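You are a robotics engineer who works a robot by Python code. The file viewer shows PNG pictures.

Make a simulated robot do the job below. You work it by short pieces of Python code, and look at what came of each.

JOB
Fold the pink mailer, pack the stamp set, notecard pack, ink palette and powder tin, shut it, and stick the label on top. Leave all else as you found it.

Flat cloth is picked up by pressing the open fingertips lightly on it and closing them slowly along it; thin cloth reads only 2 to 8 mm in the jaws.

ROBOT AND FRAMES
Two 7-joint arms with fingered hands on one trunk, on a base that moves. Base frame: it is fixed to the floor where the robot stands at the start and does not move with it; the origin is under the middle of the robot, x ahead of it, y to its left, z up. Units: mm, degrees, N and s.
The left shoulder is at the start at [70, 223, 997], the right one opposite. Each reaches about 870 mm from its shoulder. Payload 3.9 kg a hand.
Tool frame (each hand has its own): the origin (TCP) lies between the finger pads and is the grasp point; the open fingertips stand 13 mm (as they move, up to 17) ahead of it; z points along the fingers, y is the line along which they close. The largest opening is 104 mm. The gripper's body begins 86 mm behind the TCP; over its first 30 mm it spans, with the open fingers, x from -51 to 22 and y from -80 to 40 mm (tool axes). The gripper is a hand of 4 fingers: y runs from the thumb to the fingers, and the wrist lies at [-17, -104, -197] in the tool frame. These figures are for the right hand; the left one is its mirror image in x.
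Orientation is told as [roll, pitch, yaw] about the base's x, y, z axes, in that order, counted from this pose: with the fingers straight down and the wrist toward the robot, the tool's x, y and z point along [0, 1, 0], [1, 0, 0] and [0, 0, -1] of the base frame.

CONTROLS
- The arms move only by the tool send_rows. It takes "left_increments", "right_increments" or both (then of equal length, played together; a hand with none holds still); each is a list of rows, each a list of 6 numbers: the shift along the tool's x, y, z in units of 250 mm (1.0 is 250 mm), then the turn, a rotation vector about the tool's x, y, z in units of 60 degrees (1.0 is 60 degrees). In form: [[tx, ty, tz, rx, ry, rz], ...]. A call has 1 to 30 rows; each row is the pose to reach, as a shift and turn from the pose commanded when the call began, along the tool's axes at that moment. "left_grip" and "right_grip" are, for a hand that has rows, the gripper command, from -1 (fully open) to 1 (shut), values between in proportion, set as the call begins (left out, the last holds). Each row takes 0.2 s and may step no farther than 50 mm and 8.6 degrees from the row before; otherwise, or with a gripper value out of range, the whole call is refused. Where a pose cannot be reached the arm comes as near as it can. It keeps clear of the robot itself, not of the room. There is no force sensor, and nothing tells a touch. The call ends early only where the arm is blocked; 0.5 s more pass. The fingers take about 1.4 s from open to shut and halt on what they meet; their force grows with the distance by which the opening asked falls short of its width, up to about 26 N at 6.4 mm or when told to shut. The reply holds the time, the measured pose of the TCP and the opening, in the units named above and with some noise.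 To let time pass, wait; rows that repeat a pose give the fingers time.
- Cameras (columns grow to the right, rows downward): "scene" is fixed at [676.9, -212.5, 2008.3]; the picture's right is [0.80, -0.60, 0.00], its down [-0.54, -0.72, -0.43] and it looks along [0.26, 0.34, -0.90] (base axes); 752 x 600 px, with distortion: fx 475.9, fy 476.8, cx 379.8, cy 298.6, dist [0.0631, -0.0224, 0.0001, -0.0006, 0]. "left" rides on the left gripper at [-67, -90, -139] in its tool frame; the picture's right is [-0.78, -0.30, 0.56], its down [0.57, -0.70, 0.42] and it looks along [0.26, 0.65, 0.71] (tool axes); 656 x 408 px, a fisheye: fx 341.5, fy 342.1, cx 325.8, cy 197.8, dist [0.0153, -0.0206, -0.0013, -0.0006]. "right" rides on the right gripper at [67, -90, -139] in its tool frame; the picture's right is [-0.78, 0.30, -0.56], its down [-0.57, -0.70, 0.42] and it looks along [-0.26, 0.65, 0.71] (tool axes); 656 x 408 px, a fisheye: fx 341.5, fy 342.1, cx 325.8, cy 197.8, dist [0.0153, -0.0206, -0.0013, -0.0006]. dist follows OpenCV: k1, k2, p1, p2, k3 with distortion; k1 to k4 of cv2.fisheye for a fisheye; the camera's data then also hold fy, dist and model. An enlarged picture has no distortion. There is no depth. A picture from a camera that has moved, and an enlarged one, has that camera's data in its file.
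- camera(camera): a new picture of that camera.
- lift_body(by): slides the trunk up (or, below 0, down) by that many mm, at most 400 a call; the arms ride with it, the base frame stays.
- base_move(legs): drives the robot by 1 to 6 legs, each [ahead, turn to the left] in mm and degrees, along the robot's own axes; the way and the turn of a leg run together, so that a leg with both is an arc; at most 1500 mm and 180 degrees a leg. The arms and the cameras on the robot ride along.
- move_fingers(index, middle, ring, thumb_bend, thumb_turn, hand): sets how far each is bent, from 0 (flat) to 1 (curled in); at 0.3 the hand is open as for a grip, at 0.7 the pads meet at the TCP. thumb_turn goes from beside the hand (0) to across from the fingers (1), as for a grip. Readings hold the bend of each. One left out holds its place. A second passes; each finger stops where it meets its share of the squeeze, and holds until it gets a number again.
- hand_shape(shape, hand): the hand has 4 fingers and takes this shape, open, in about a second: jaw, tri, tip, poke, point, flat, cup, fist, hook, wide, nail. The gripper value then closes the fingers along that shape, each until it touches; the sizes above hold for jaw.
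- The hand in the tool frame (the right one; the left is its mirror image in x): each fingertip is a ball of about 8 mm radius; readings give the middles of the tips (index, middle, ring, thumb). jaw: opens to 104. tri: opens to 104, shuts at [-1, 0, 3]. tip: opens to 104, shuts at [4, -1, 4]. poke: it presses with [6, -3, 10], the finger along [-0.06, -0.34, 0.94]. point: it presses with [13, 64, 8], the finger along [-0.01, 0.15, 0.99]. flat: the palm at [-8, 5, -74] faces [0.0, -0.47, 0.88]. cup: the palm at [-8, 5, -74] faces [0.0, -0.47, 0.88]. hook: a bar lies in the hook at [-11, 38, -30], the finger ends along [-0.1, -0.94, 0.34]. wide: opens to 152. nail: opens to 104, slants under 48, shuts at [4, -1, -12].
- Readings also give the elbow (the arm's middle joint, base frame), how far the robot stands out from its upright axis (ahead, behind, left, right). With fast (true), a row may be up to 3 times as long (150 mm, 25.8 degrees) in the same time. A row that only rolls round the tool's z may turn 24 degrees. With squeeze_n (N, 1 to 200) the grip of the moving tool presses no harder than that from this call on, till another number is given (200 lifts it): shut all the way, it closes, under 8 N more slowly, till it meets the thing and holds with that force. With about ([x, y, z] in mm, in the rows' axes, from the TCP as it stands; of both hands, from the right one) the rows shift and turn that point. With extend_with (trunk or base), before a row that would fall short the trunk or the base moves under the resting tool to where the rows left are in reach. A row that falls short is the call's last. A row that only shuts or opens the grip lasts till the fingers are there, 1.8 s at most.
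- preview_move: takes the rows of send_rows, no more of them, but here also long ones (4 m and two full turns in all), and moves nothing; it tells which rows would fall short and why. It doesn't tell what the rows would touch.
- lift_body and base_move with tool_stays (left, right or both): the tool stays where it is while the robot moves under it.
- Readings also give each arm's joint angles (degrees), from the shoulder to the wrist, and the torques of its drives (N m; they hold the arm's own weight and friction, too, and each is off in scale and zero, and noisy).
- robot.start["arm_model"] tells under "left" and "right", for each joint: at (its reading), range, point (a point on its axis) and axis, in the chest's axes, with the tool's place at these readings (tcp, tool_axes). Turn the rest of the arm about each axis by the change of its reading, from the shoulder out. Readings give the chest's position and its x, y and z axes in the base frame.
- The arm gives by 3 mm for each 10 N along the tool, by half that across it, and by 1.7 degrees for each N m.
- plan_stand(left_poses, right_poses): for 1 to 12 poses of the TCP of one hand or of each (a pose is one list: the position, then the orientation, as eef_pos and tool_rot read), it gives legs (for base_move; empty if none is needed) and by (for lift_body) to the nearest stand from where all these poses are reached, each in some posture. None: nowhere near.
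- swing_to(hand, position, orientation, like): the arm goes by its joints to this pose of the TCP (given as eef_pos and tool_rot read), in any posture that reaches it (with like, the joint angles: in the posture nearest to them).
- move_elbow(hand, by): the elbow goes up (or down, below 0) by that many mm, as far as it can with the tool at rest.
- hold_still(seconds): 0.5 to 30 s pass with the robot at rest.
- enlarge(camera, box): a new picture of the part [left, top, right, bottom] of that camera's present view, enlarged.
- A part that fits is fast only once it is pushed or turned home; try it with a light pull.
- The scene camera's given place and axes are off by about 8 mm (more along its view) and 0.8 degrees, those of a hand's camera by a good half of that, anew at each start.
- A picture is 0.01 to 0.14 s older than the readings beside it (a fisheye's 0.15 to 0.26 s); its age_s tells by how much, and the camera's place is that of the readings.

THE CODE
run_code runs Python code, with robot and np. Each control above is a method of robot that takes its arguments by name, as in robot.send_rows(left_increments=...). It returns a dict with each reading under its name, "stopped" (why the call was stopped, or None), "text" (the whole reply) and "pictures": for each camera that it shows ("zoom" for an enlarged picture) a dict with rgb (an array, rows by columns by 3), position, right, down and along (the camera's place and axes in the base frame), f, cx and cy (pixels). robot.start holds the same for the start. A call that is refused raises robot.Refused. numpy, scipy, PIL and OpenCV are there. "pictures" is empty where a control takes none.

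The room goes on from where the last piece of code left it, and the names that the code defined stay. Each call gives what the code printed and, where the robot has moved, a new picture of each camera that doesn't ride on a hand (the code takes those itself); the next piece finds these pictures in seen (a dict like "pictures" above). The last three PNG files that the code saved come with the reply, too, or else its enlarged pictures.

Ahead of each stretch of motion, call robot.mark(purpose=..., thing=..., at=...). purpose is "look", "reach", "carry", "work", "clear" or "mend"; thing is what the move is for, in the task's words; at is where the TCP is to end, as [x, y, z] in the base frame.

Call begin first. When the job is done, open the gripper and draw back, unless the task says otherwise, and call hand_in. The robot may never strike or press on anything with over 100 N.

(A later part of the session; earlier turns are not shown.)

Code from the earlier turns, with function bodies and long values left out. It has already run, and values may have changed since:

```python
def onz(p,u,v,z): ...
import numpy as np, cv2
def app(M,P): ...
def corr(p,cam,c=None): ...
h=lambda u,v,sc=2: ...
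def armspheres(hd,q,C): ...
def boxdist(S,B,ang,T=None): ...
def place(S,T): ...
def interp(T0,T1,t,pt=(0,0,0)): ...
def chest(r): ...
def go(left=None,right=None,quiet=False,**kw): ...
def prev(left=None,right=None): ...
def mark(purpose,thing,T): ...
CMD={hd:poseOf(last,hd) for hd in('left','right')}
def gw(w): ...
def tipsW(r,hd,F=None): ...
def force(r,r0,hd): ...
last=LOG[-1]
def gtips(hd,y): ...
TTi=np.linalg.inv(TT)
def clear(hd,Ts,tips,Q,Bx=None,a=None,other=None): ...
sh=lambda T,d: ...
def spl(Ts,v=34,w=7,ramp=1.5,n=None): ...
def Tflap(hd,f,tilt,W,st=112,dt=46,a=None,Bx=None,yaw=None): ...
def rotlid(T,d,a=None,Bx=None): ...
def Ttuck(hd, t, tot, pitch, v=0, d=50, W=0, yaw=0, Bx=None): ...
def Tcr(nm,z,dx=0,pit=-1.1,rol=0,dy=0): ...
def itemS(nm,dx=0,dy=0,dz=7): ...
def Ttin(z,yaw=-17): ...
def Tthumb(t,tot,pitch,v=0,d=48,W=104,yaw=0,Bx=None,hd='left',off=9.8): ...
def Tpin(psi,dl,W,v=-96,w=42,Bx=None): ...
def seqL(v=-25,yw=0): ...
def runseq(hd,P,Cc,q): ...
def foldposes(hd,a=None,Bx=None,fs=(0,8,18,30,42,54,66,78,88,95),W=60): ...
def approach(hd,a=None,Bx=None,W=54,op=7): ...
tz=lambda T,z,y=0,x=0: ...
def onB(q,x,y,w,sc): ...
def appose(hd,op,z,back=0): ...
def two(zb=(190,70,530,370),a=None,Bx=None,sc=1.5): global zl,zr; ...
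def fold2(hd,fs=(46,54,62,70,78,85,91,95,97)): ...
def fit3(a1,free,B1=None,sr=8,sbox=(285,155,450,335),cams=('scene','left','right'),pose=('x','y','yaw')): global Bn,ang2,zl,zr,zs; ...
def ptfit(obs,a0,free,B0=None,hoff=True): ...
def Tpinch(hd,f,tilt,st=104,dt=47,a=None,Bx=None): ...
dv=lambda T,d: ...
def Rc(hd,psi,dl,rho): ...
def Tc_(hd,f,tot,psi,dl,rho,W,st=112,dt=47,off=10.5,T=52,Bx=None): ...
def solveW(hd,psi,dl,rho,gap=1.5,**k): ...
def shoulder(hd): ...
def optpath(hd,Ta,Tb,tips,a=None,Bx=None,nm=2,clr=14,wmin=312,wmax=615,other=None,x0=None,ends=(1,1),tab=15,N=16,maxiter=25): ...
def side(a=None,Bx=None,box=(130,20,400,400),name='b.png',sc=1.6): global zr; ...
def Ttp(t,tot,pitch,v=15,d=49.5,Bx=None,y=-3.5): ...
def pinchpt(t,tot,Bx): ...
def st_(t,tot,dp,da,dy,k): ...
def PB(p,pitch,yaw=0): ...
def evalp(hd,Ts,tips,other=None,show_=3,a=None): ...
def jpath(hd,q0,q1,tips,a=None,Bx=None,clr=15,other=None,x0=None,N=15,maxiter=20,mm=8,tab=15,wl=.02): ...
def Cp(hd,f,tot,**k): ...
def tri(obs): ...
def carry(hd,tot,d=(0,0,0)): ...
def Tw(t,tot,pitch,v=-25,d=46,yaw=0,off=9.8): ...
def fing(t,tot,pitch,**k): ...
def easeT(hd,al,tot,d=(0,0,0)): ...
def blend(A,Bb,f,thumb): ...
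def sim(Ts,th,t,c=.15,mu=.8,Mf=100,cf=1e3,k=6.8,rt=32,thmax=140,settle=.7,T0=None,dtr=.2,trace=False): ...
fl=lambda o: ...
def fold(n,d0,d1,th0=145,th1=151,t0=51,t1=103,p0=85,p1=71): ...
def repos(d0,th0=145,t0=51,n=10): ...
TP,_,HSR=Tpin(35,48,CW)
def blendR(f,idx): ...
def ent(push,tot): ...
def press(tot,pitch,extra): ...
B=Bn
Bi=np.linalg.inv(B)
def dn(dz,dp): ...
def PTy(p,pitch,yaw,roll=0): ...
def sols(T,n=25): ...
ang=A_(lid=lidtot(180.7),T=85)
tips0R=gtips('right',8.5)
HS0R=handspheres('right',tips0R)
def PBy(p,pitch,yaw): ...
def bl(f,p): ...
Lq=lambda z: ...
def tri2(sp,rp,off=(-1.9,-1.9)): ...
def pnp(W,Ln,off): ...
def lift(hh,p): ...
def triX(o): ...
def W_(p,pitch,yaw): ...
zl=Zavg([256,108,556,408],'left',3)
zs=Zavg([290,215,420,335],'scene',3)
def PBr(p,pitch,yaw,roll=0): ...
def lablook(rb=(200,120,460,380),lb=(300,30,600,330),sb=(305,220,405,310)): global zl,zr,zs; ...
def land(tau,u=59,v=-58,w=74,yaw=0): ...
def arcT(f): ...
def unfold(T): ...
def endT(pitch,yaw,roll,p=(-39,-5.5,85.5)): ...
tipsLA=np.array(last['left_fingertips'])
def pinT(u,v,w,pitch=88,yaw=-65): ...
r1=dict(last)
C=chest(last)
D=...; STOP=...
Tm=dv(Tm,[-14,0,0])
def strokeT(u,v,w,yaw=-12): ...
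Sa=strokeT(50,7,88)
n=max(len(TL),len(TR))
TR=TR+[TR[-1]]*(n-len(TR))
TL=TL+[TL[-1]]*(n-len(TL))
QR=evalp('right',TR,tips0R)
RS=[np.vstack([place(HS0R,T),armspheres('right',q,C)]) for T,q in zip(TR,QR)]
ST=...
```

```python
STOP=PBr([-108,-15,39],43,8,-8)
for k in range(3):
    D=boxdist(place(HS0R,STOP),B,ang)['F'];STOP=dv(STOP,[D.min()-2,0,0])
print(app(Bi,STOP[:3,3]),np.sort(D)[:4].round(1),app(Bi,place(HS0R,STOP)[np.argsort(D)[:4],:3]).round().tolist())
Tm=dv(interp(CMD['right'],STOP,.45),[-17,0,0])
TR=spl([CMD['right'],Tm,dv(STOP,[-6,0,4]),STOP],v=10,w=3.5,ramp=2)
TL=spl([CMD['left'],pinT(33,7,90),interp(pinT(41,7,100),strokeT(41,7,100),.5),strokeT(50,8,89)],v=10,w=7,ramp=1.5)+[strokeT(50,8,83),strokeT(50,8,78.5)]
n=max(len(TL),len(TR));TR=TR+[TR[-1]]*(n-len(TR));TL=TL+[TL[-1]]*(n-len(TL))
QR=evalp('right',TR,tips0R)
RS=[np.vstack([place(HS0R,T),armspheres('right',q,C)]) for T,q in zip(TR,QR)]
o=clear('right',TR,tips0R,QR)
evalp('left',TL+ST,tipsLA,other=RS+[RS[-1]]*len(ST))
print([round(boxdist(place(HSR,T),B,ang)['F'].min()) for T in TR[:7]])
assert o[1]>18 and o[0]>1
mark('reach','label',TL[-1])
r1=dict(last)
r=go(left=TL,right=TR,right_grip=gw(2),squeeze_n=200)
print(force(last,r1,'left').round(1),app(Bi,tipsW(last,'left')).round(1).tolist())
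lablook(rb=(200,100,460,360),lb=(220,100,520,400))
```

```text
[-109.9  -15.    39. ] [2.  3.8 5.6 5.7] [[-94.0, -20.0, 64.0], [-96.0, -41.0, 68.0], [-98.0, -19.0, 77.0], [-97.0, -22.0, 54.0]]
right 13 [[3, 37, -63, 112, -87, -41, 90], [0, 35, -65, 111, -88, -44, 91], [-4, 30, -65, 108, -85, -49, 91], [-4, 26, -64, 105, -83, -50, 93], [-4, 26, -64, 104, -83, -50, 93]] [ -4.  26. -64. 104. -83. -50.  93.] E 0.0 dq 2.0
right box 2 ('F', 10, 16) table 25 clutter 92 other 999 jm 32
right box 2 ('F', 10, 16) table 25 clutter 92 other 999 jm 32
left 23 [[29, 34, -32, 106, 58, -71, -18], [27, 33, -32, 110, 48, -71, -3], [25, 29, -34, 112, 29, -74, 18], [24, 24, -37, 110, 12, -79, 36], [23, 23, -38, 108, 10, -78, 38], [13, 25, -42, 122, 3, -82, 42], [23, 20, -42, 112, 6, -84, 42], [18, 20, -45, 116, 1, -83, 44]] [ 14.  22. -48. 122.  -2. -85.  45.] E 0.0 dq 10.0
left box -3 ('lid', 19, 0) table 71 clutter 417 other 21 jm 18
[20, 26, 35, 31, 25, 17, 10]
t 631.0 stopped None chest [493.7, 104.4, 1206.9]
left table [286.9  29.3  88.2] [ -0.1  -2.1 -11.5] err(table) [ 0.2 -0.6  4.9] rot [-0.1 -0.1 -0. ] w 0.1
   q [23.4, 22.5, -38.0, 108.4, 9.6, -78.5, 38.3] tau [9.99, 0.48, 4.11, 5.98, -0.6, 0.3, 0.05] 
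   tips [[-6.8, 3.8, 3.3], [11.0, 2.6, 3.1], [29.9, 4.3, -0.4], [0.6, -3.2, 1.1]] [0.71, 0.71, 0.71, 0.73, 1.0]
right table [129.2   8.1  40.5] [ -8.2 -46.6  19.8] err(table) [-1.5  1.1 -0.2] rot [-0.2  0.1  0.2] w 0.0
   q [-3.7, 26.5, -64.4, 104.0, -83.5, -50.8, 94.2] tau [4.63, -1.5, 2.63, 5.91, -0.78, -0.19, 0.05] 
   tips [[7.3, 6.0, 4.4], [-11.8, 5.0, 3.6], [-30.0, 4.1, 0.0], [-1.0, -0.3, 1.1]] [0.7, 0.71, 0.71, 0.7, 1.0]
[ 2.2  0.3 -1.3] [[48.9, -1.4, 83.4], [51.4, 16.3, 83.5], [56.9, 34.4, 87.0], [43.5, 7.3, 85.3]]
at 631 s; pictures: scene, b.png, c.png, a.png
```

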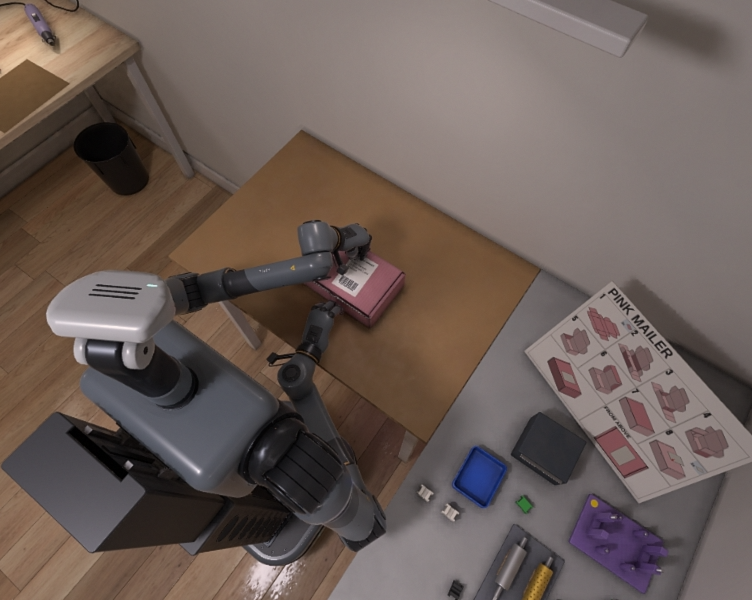

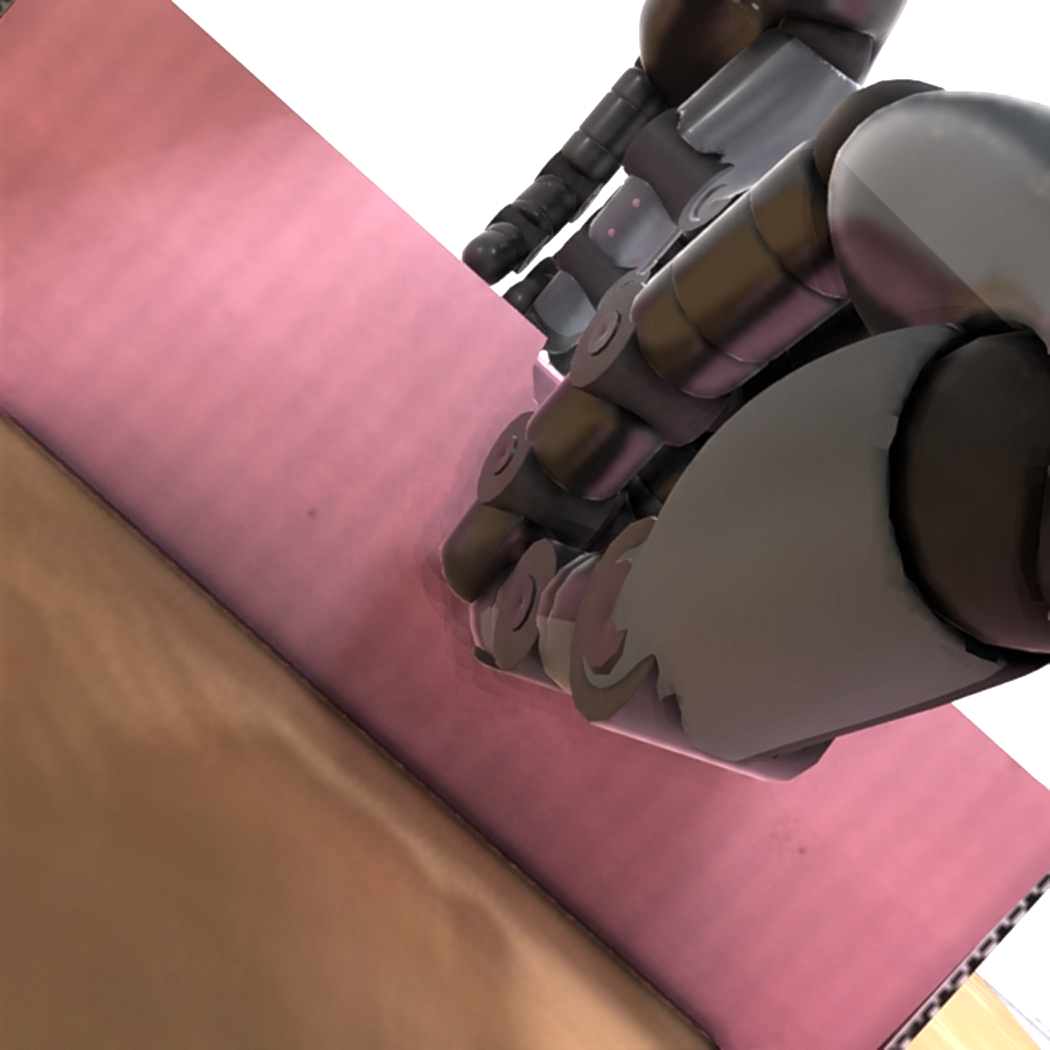

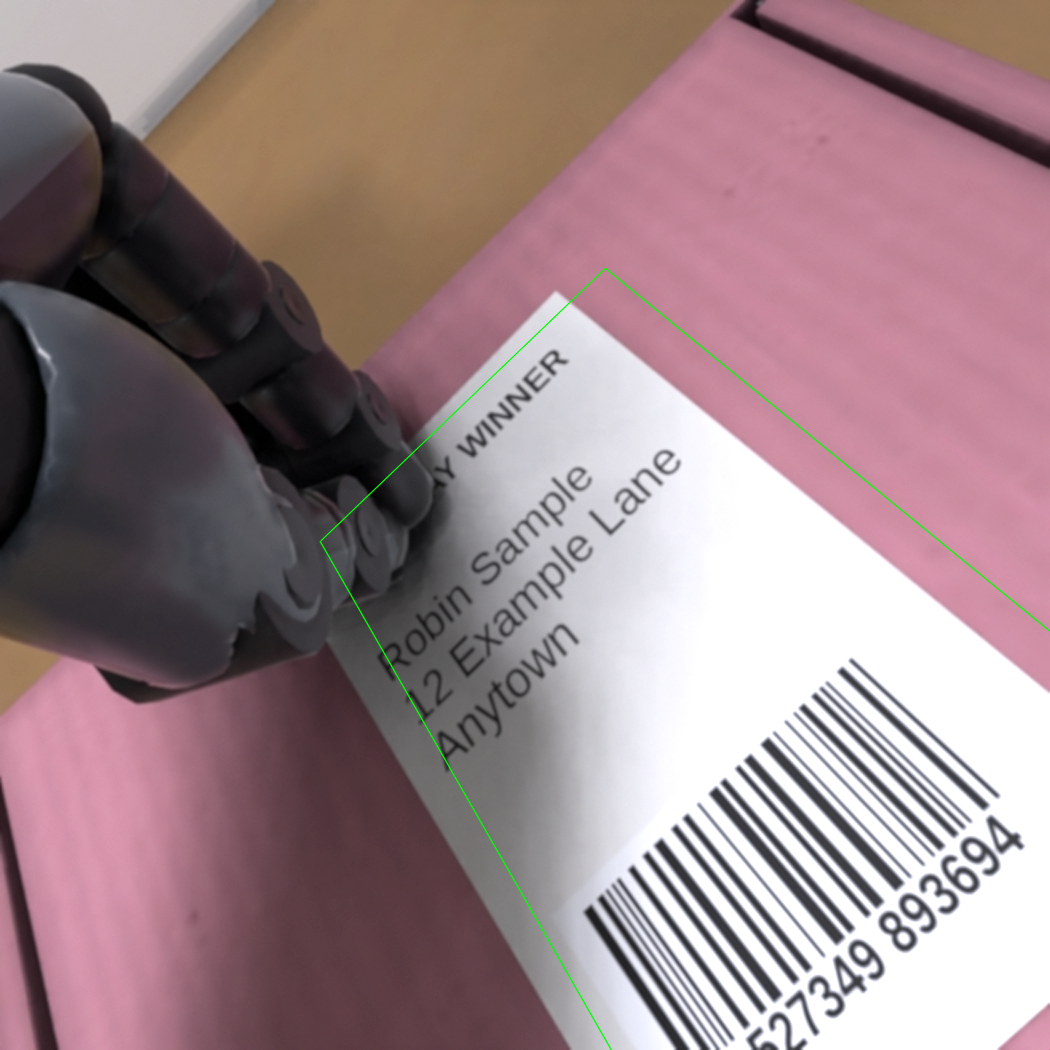

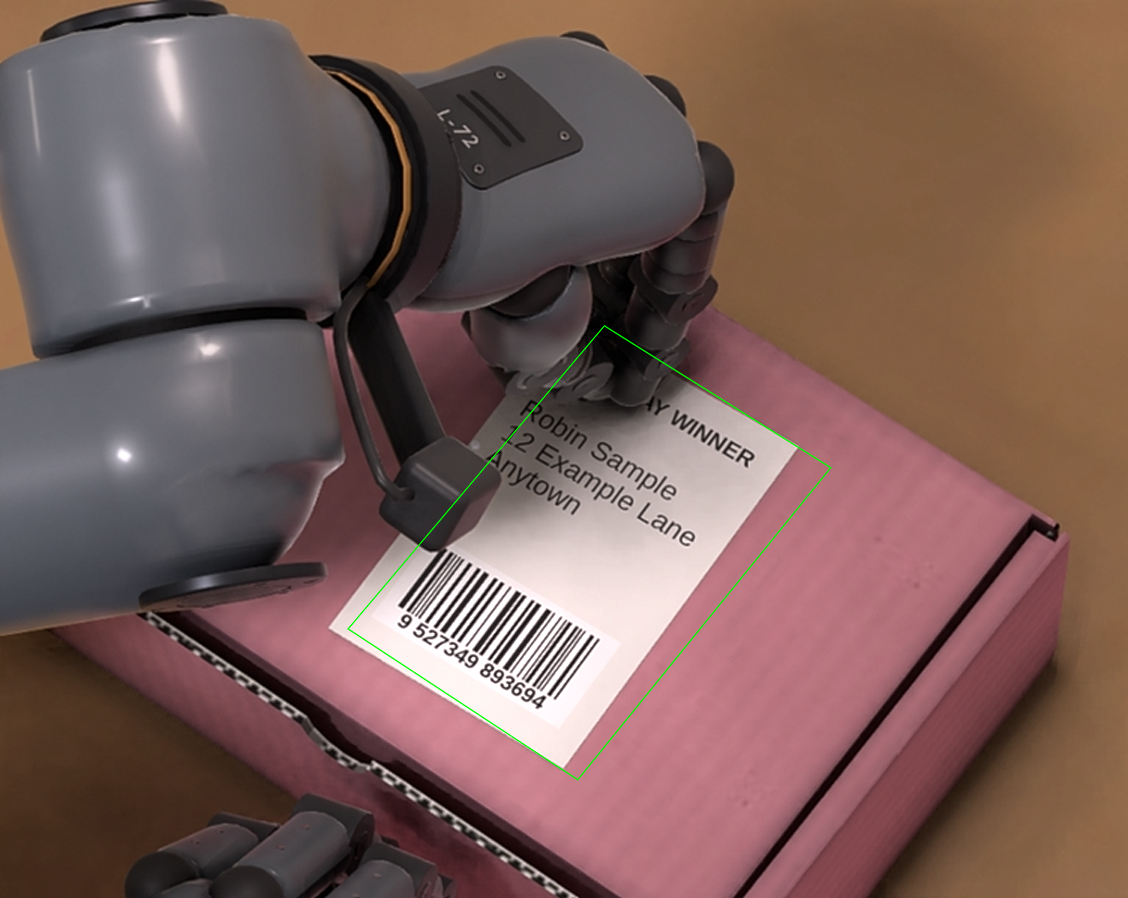

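```python
TL=[strokeT(u,v,w) for u,v,w in [(46,7.8,78.3),(39,7.4,78.1),(32,7,77.9),(28,6.8,77.8)]]
r1=dict(last)
mark('work','label',TL[-1])
r=go(left=TL)
print(force(last,r1,'left').round(1),force(last,r1,'right').round(1),app(Bi,tipsW(last,'left')).round(1).tolist())
lablook(rb=(200,100,460,360),lb=(220,100,520,400))
```

```text
t 632.0 stopped None chest [494.2, 104.5, 1206.8]
left table [265.9  27.5  86.9] [  0.   -2.4 -11.4] err(table) [ 1.1 -0.9  4.3] rot [-0.4  0.  -0.1] w 0.1
   q [20.3, 23.1, -38.9, 112.7, 7.6, -79.8, 39.3] tau [9.11, 0.8, 3.09, 6.04, -0.44, -0.22, 0.0] 
   tips [[-6.8, 3.8, 3.3], [11.0, 2.6, 3.1], [29.9, 4.3, -0.4], [1.2, -2.2, 0.2]] [0.71, 0.71, 0.71, 0.73, 1.0]
[ 3.3 -0.9  0. ] [-0.9 -0.3 -0.1] [[27.9, -3.0, 82.1], [30.4, 14.7, 82.2], [35.8, 32.9, 85.8], [23.5, 6.1, 84.9]]
at 632 s; pictures: scene, b.png, c.png, a.png
```

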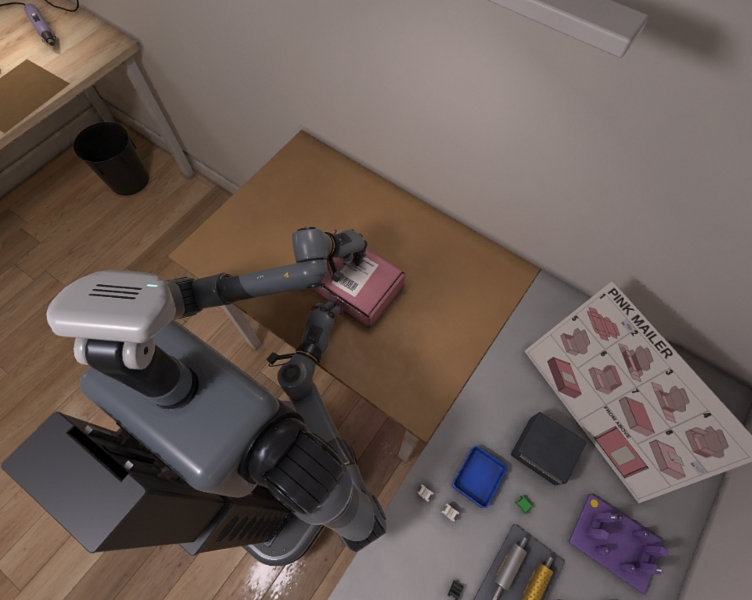

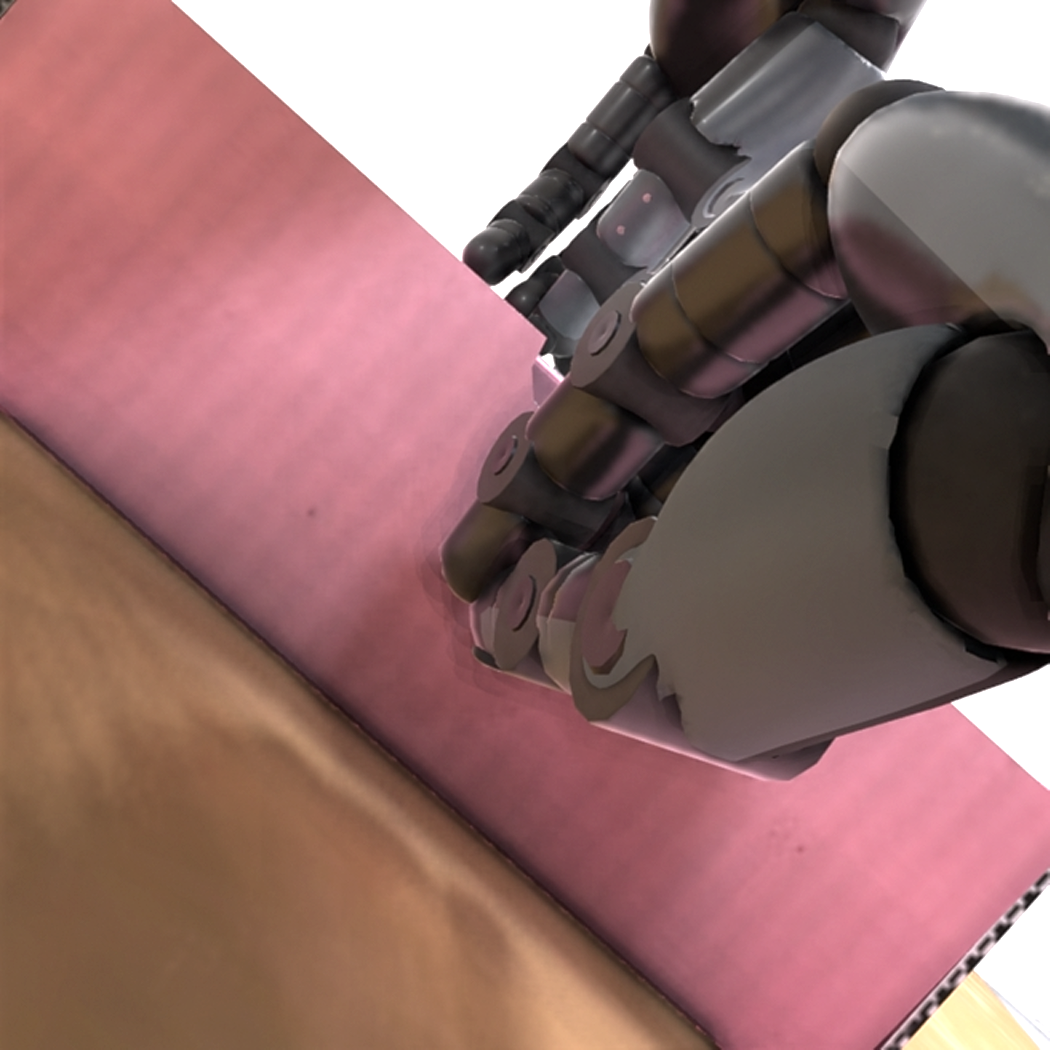

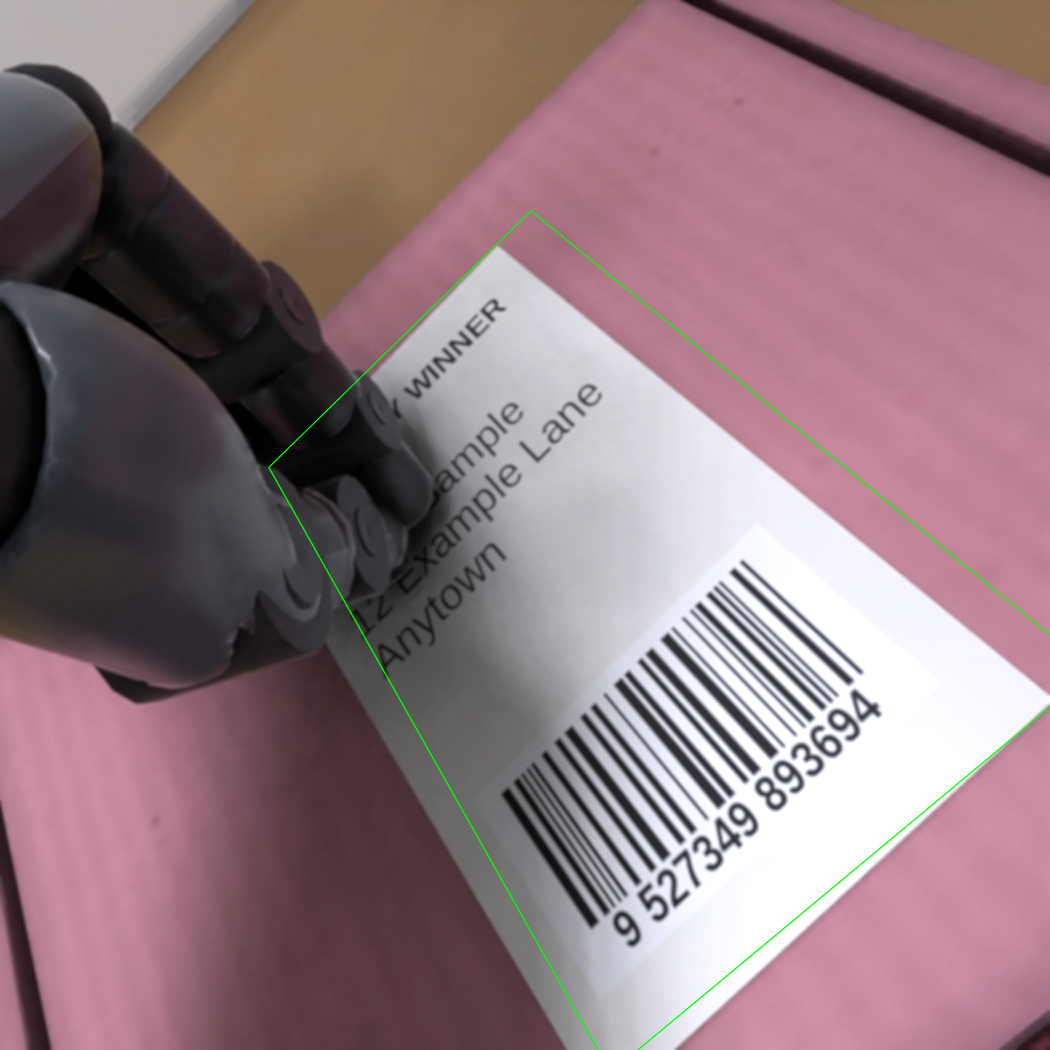

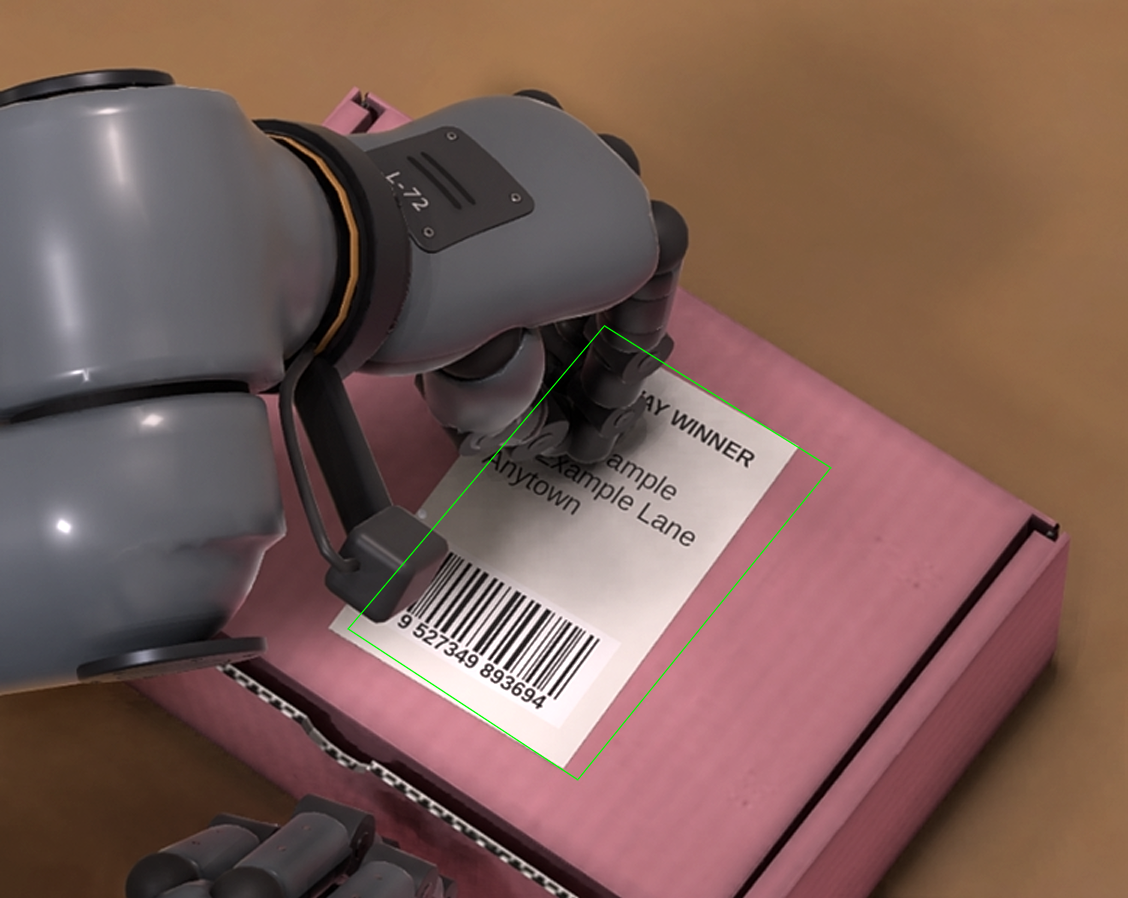

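```python
pts=[(23,6.5,76.6),(11,5.9,76),(-4,5.1,75.6),(-19,4.3,75.2),(-33,3.5,74.9),(-43,1,74.7),(-46,-7,74.6),(-46,-18,74.6),(-45,-28,74.6),(-43,-32.5,74.6)]
TL=[strokeT(*p) for p in pts]
RSn=np.vstack([place(HS0R,CMD['right']),armspheres('right',np.array(last['right_joint angles']),C)])
evalp('left',TL,tipsLA,other=RSn)
r1=dict(last)
mark('work','label',TL[-1])
r=go(left=TL)
print(force(last,r1,'left').round(1),force(last,r1,'right').round(1),app(Bi,tipsW(last,'left')).round(1).tolist())
lablook(rb=(200,100,460,360),lb=(220,20,560,360))
```

```text
left 10 [[19, 23, -39, 113, 7, -80, 39], [14, 25, -42, 120, 3, -82, 41], [12, 24, -45, 124, 0, -84, 43], [14, 21, -47, 121, -2, -85, 45]] [ 14.  21. -47. 121.  -2. -85.  45.] E 0.0 dq 3.0
left box -4 ('lid', 9, 0) table 68 clutter 416 other 20 jm 20
t 634.3 stopped None chest [493.5, 104.6, 1206.8]
left table [193.   -8.1  84. ] [ -0.1  -2.2 -11.4] err(table) [-1.   3.3  4.6] rot [-0.2 -0.1 -0.1] w 0.1
   q [13.9, 20.7, -46.8, 121.4, -2.2, -85.3, 44.2] tau [7.84, -1.14, 2.55, 5.74, -0.27, 0.55, 0.06] 
   tips [[-7.9, 2.7, 3.6], [11.0, 2.6, 3.1], [29.9, 4.3, -0.4], [1.2, -2.2, 0.2]] [0.71, 0.71, 0.71, 0.73, 1.0]
[-2.9  3.5  1.7] [ 0.3 -0.1 -0.1] [[-46.5, -38.9, 78.8], [-42.7, -20.4, 79.3], [-37.3, -2.2, 82.8], [-49.6, -29.0, 82.0]]
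at 634 s; pictures: scene, b.png, c.png, a.png
```

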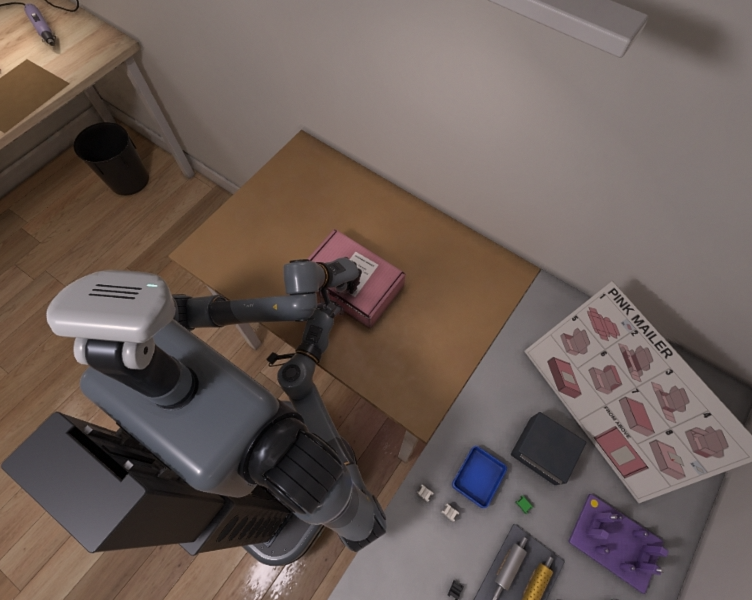

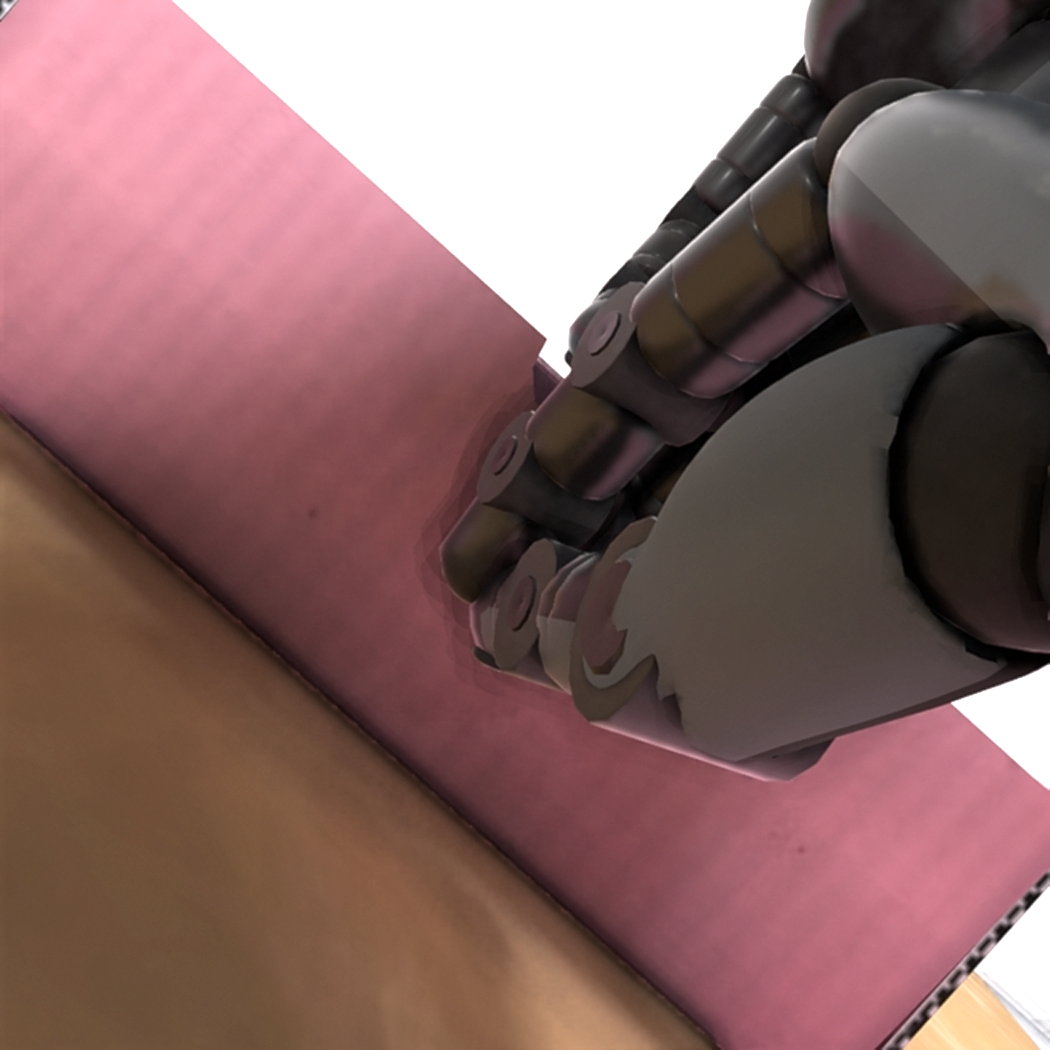

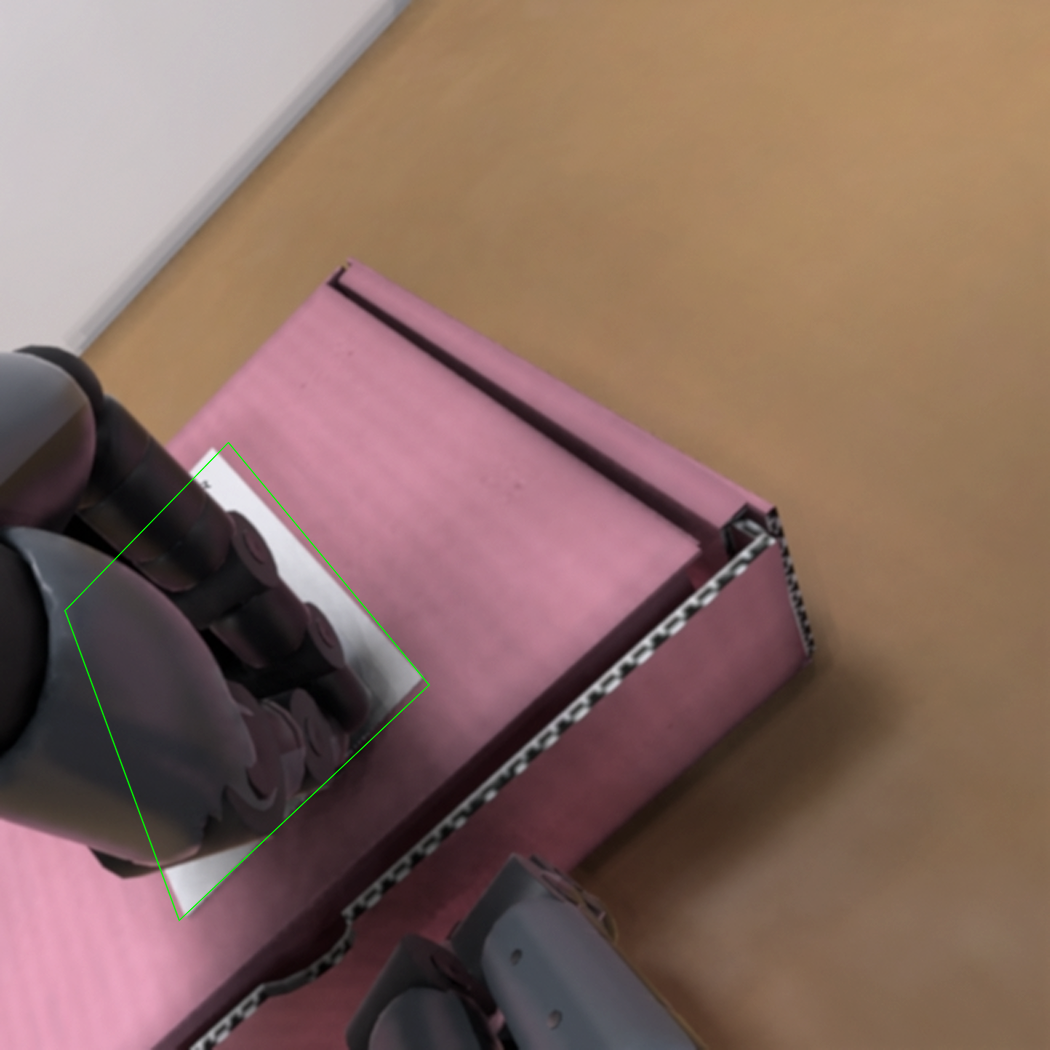

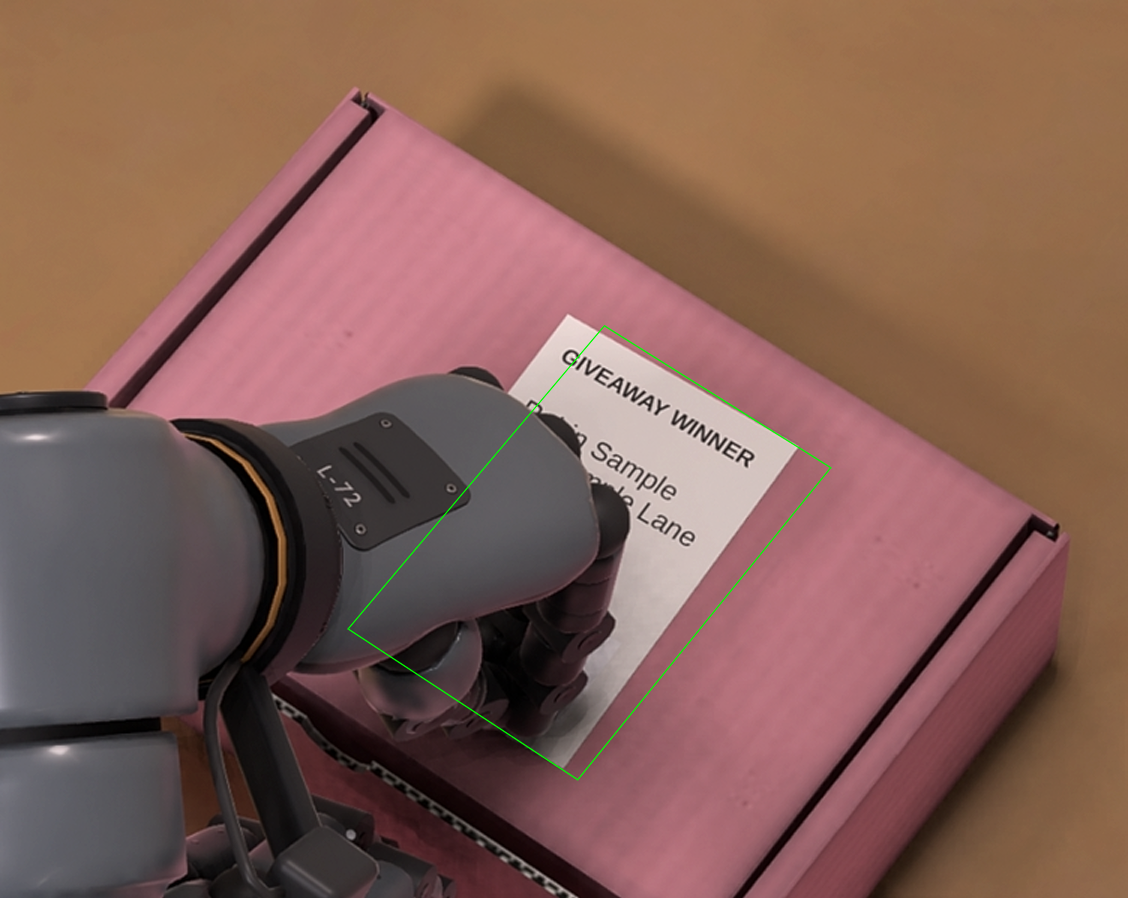

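```python
pts=[(-38,-34,74.4),(-26,-33.5,74.6),(-11,-32.6,75),(4,-31.8,75.4),(19,-31,75.8),(34,-30.2,76.2),(46,-29.5,76.5),(51,-29.2,76.7)]
TL=[strokeT(*p) for p in pts]
evalp('left',TL,tipsLA,other=RSn)
r1=dict(last)
mark('work','label',TL[-1])
r=go(left=TL)
print(force(last,r1,'left').round(1),force(last,r1,'right').round(1),app(Bi,tipsW(last,'left')).round(1).tolist())
lablook(rb=(200,100,460,360),lb=(220,68,560,408))
```

```text
left 8 [[15, 20, -47, 120, -2, -84, 44], [20, 19, -44, 113, 2, -82, 42], [25, 18, -41, 105, 6, -79, 40]] [ 26.  18. -41. 104.   6. -79.  40.] E 0.0 dq 3.0
left box -5 ('lid', 0, 0) table 68 clutter 417 other 29 jm 24
t 636.3 stopped None chest [494.7, 104.7, 1206.8]
left table [287.7  -8.6  87.4] [ -0.2  -2.2 -11.6] err(table) [-0.3 -1.2  5.9] rot [-0.2 -0.2  0.1] w 0.1
   q [25.4, 17.3, -40.3, 104.8, 6.3, -79.4, 39.8] tau [9.67, 1.65, 4.47, 4.1, -0.73, 0.11, -0.1] 
   tips [[-7.0, 2.4, 3.8], [11.0, 2.6, 3.1], [29.9, 4.3, -0.4], [1.7, -2.9, 1.1]] [0.71, 0.71, 0.71, 0.73, 1.0]
[-2.7 -3.6  1.2] [0.1 0.1 0.1] [[48.0, -39.2, 82.0], [51.9, -21.6, 82.7], [57.4, -3.5, 86.2], [44.5, -29.6, 84.5]]
at 636 s; pictures: scene, b.png, c.png, a.png
```

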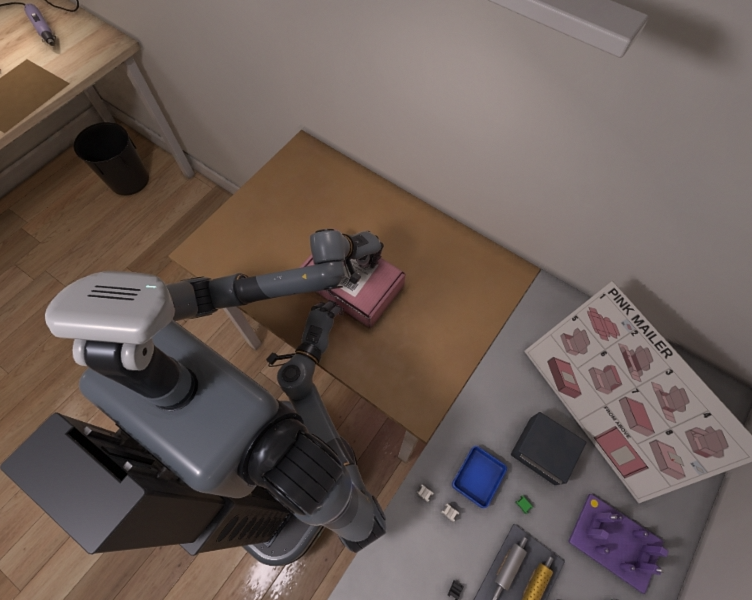

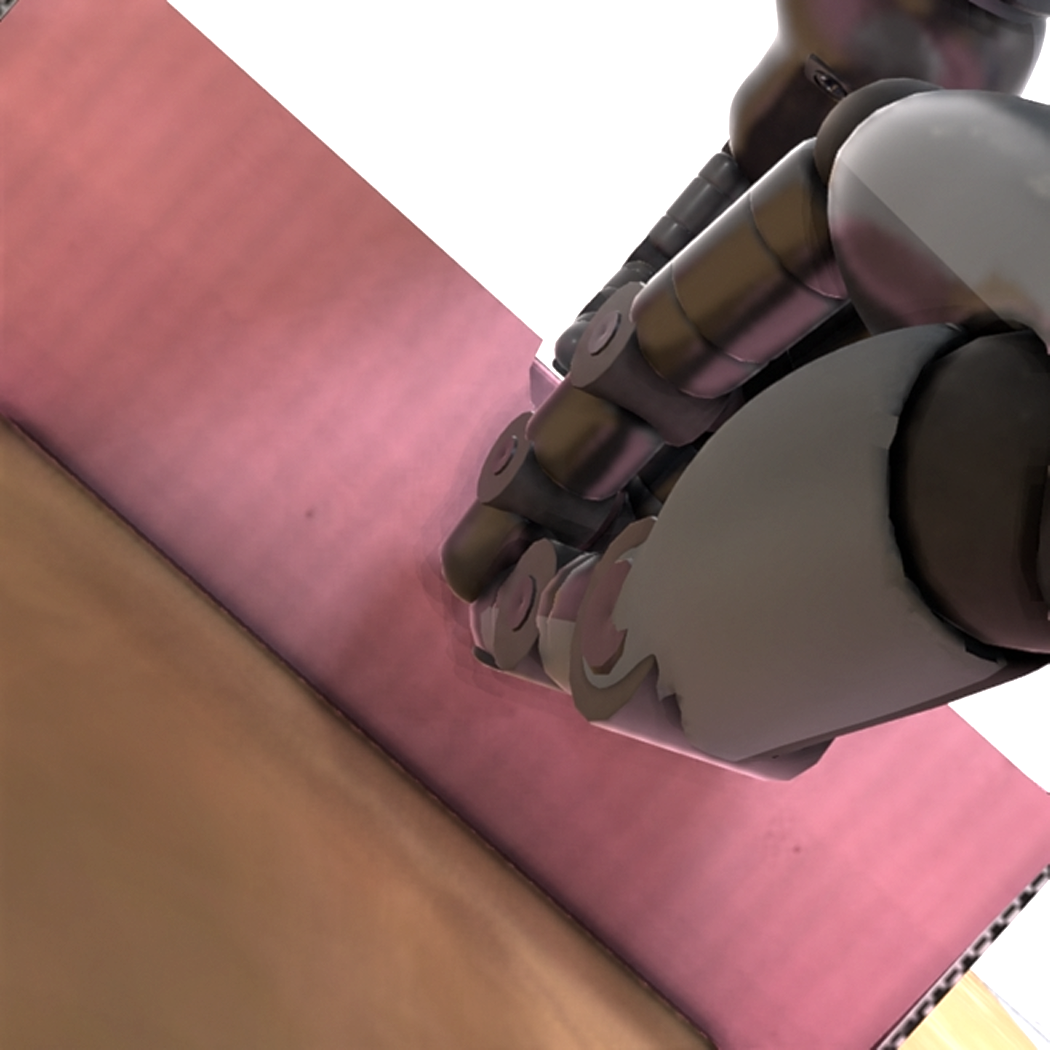

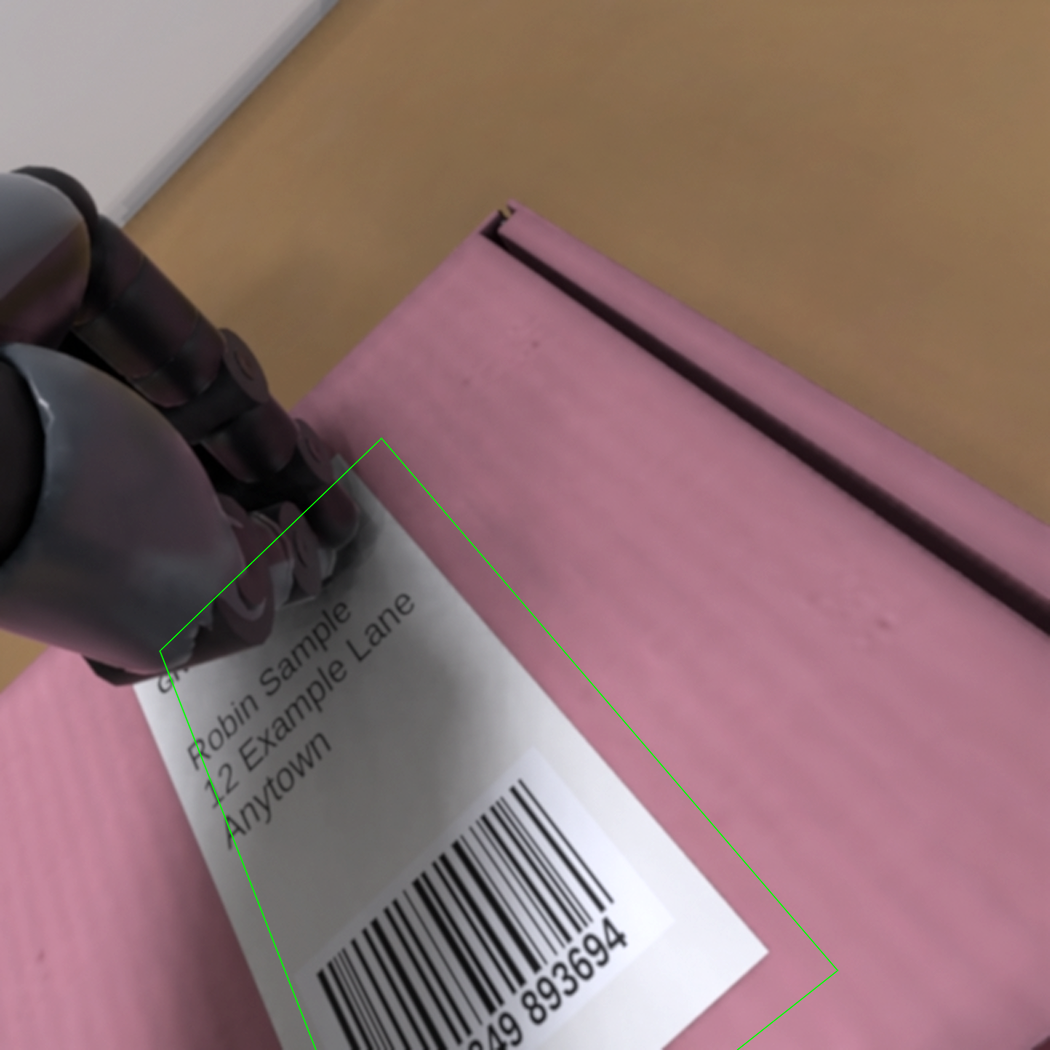

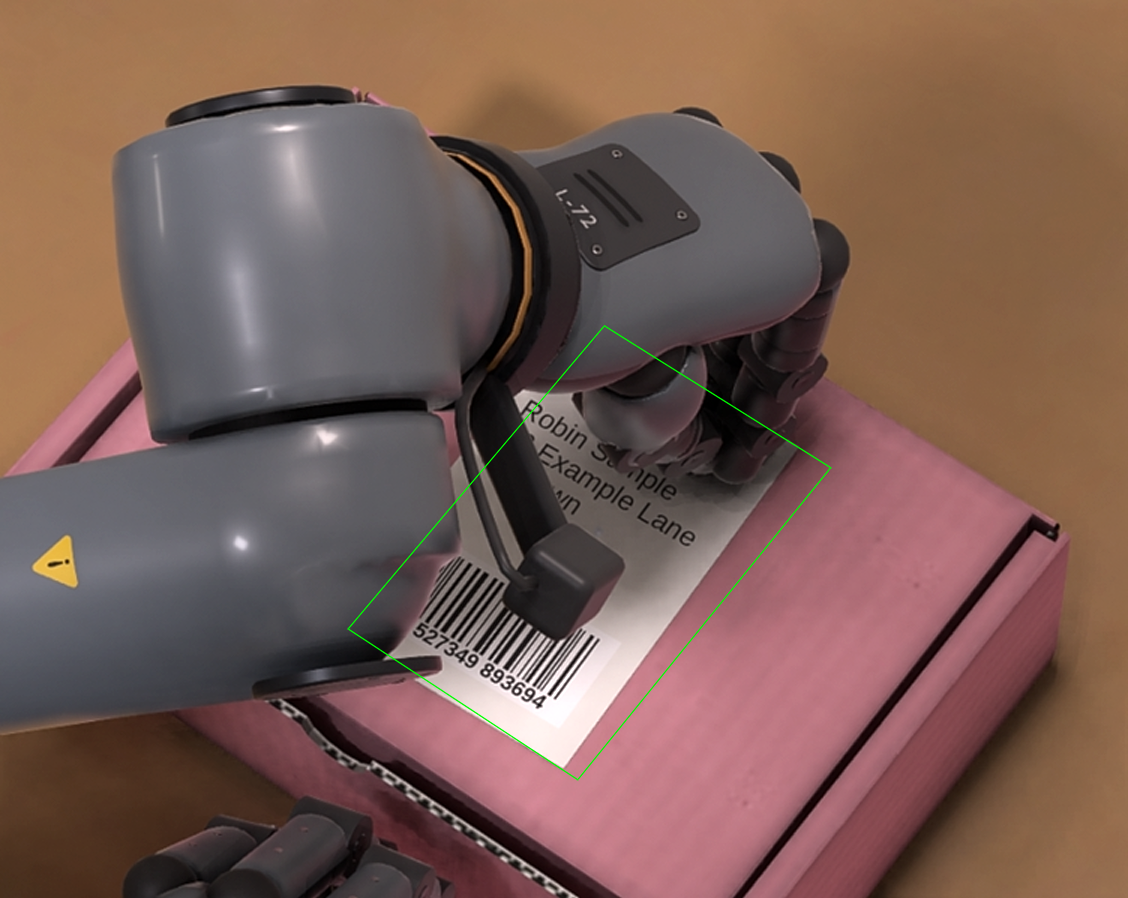

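```python
TL0=CMD['left'].copy();TR0=CMD['right'].copy()
TLe=PTy((270,170,185),82,-40)
Ls=spl([TL0,sh(TL0,(0,2,22)),PTy((284,45,150),87,-20),TLe],v=34,w=7)
TRe=PTy((95,-140,160),50,15,-4)
Rs=spl([TR0,sh(TR0,(-18,-6,8)),PTy((95,-50,100),45,10,-7),TRe],v=34,w=7)
n=max(len(Ls),len(Rs));print(len(Ls),len(Rs))
Ls=spl([TL0,sh(TL0,(0,2,22)),PTy((284,45,150),87,-20),TLe],n=n)
Rs=spl([TR0,sh(TR0,(-18,-6,8)),PTy((95,-50,100),45,10,-7),TRe],n=n)
print([np.round(app(TTi,T[:3,3])).tolist() for T in Ls])
print([np.round(app(TTi,T[:3,3])).tolist() for T in Rs])
try:
    evalp('left',Ls,gtips('left',60))
    evalp('right',Rs,gtips('right',60))
except Exception as e: print('ERR',e)
print(prev(left=Ls,right=Rs))
```

```text
9 8
[[288.0, -7.0, 91.0], [288.0, 2.0, 119.0], [286.0, 24.0, 138.0], [284.0, 49.0, 152.0], [281.0, 76.0, 164.0], [278.0, 103.0, 174.0], [275.0, 131.0, 181.0], [271.0, 160.0, 185.0], [270.0, 170.0, 185.0]]
[[122.0, 5.0, 43.0], [106.0, -8.0, 59.0], [99.0, -25.0, 77.0], [95.0, -44.0, 95.0], [95.0, -65.0, 112.0], [95.0, -87.0, 128.0], [95.0, -109.0, 142.0], [95.0, -132.0, 156.0], [95.0, -140.0, 160.0]]
left 9 [[26, 17, -40, 105, 7, -80, 40], [25, 25, -30, 116, 21, -84, 26], [19, 35, -14, 122, 43, -80, 6]] [ 16.  38.  -7. 122.  54. -79.  -5.] E 0.0 dq 8.0
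left box 7 ('lid', 0, 3) table 80 clutter 453 other 999 jm 22
right 9 [[-5, 27, -65, 106, -83, -51, 93], [-11, 39, -62, 123, -78, -50, 86], [-17, 55, -53, 139, -65, -46, 84]] [-27.  57. -40. 144. -58. -38.  81.] E 1.15 dq 7.0
right box 2 ('F', 0, 0) table -9 clutter 119 other 999 jm 0
every row is in reach
every row is in reach
left fingertips at the last pose, as now bent (base frame): [[969.0, 455.0, 982.0], [976.0, 471.0, 983.0], [985.0, 488.0, 986.0], [968.0, 465.0, 984.0]]
right fingertips at the last pose, as now bent (base frame): [[895.0, 124.0, 960.0], [904.0, 109.0, 961.0], [913.0, 91.0, 964.0], [894.0, 114.0, 959.0]]
at 636 s; pictures: scene
```

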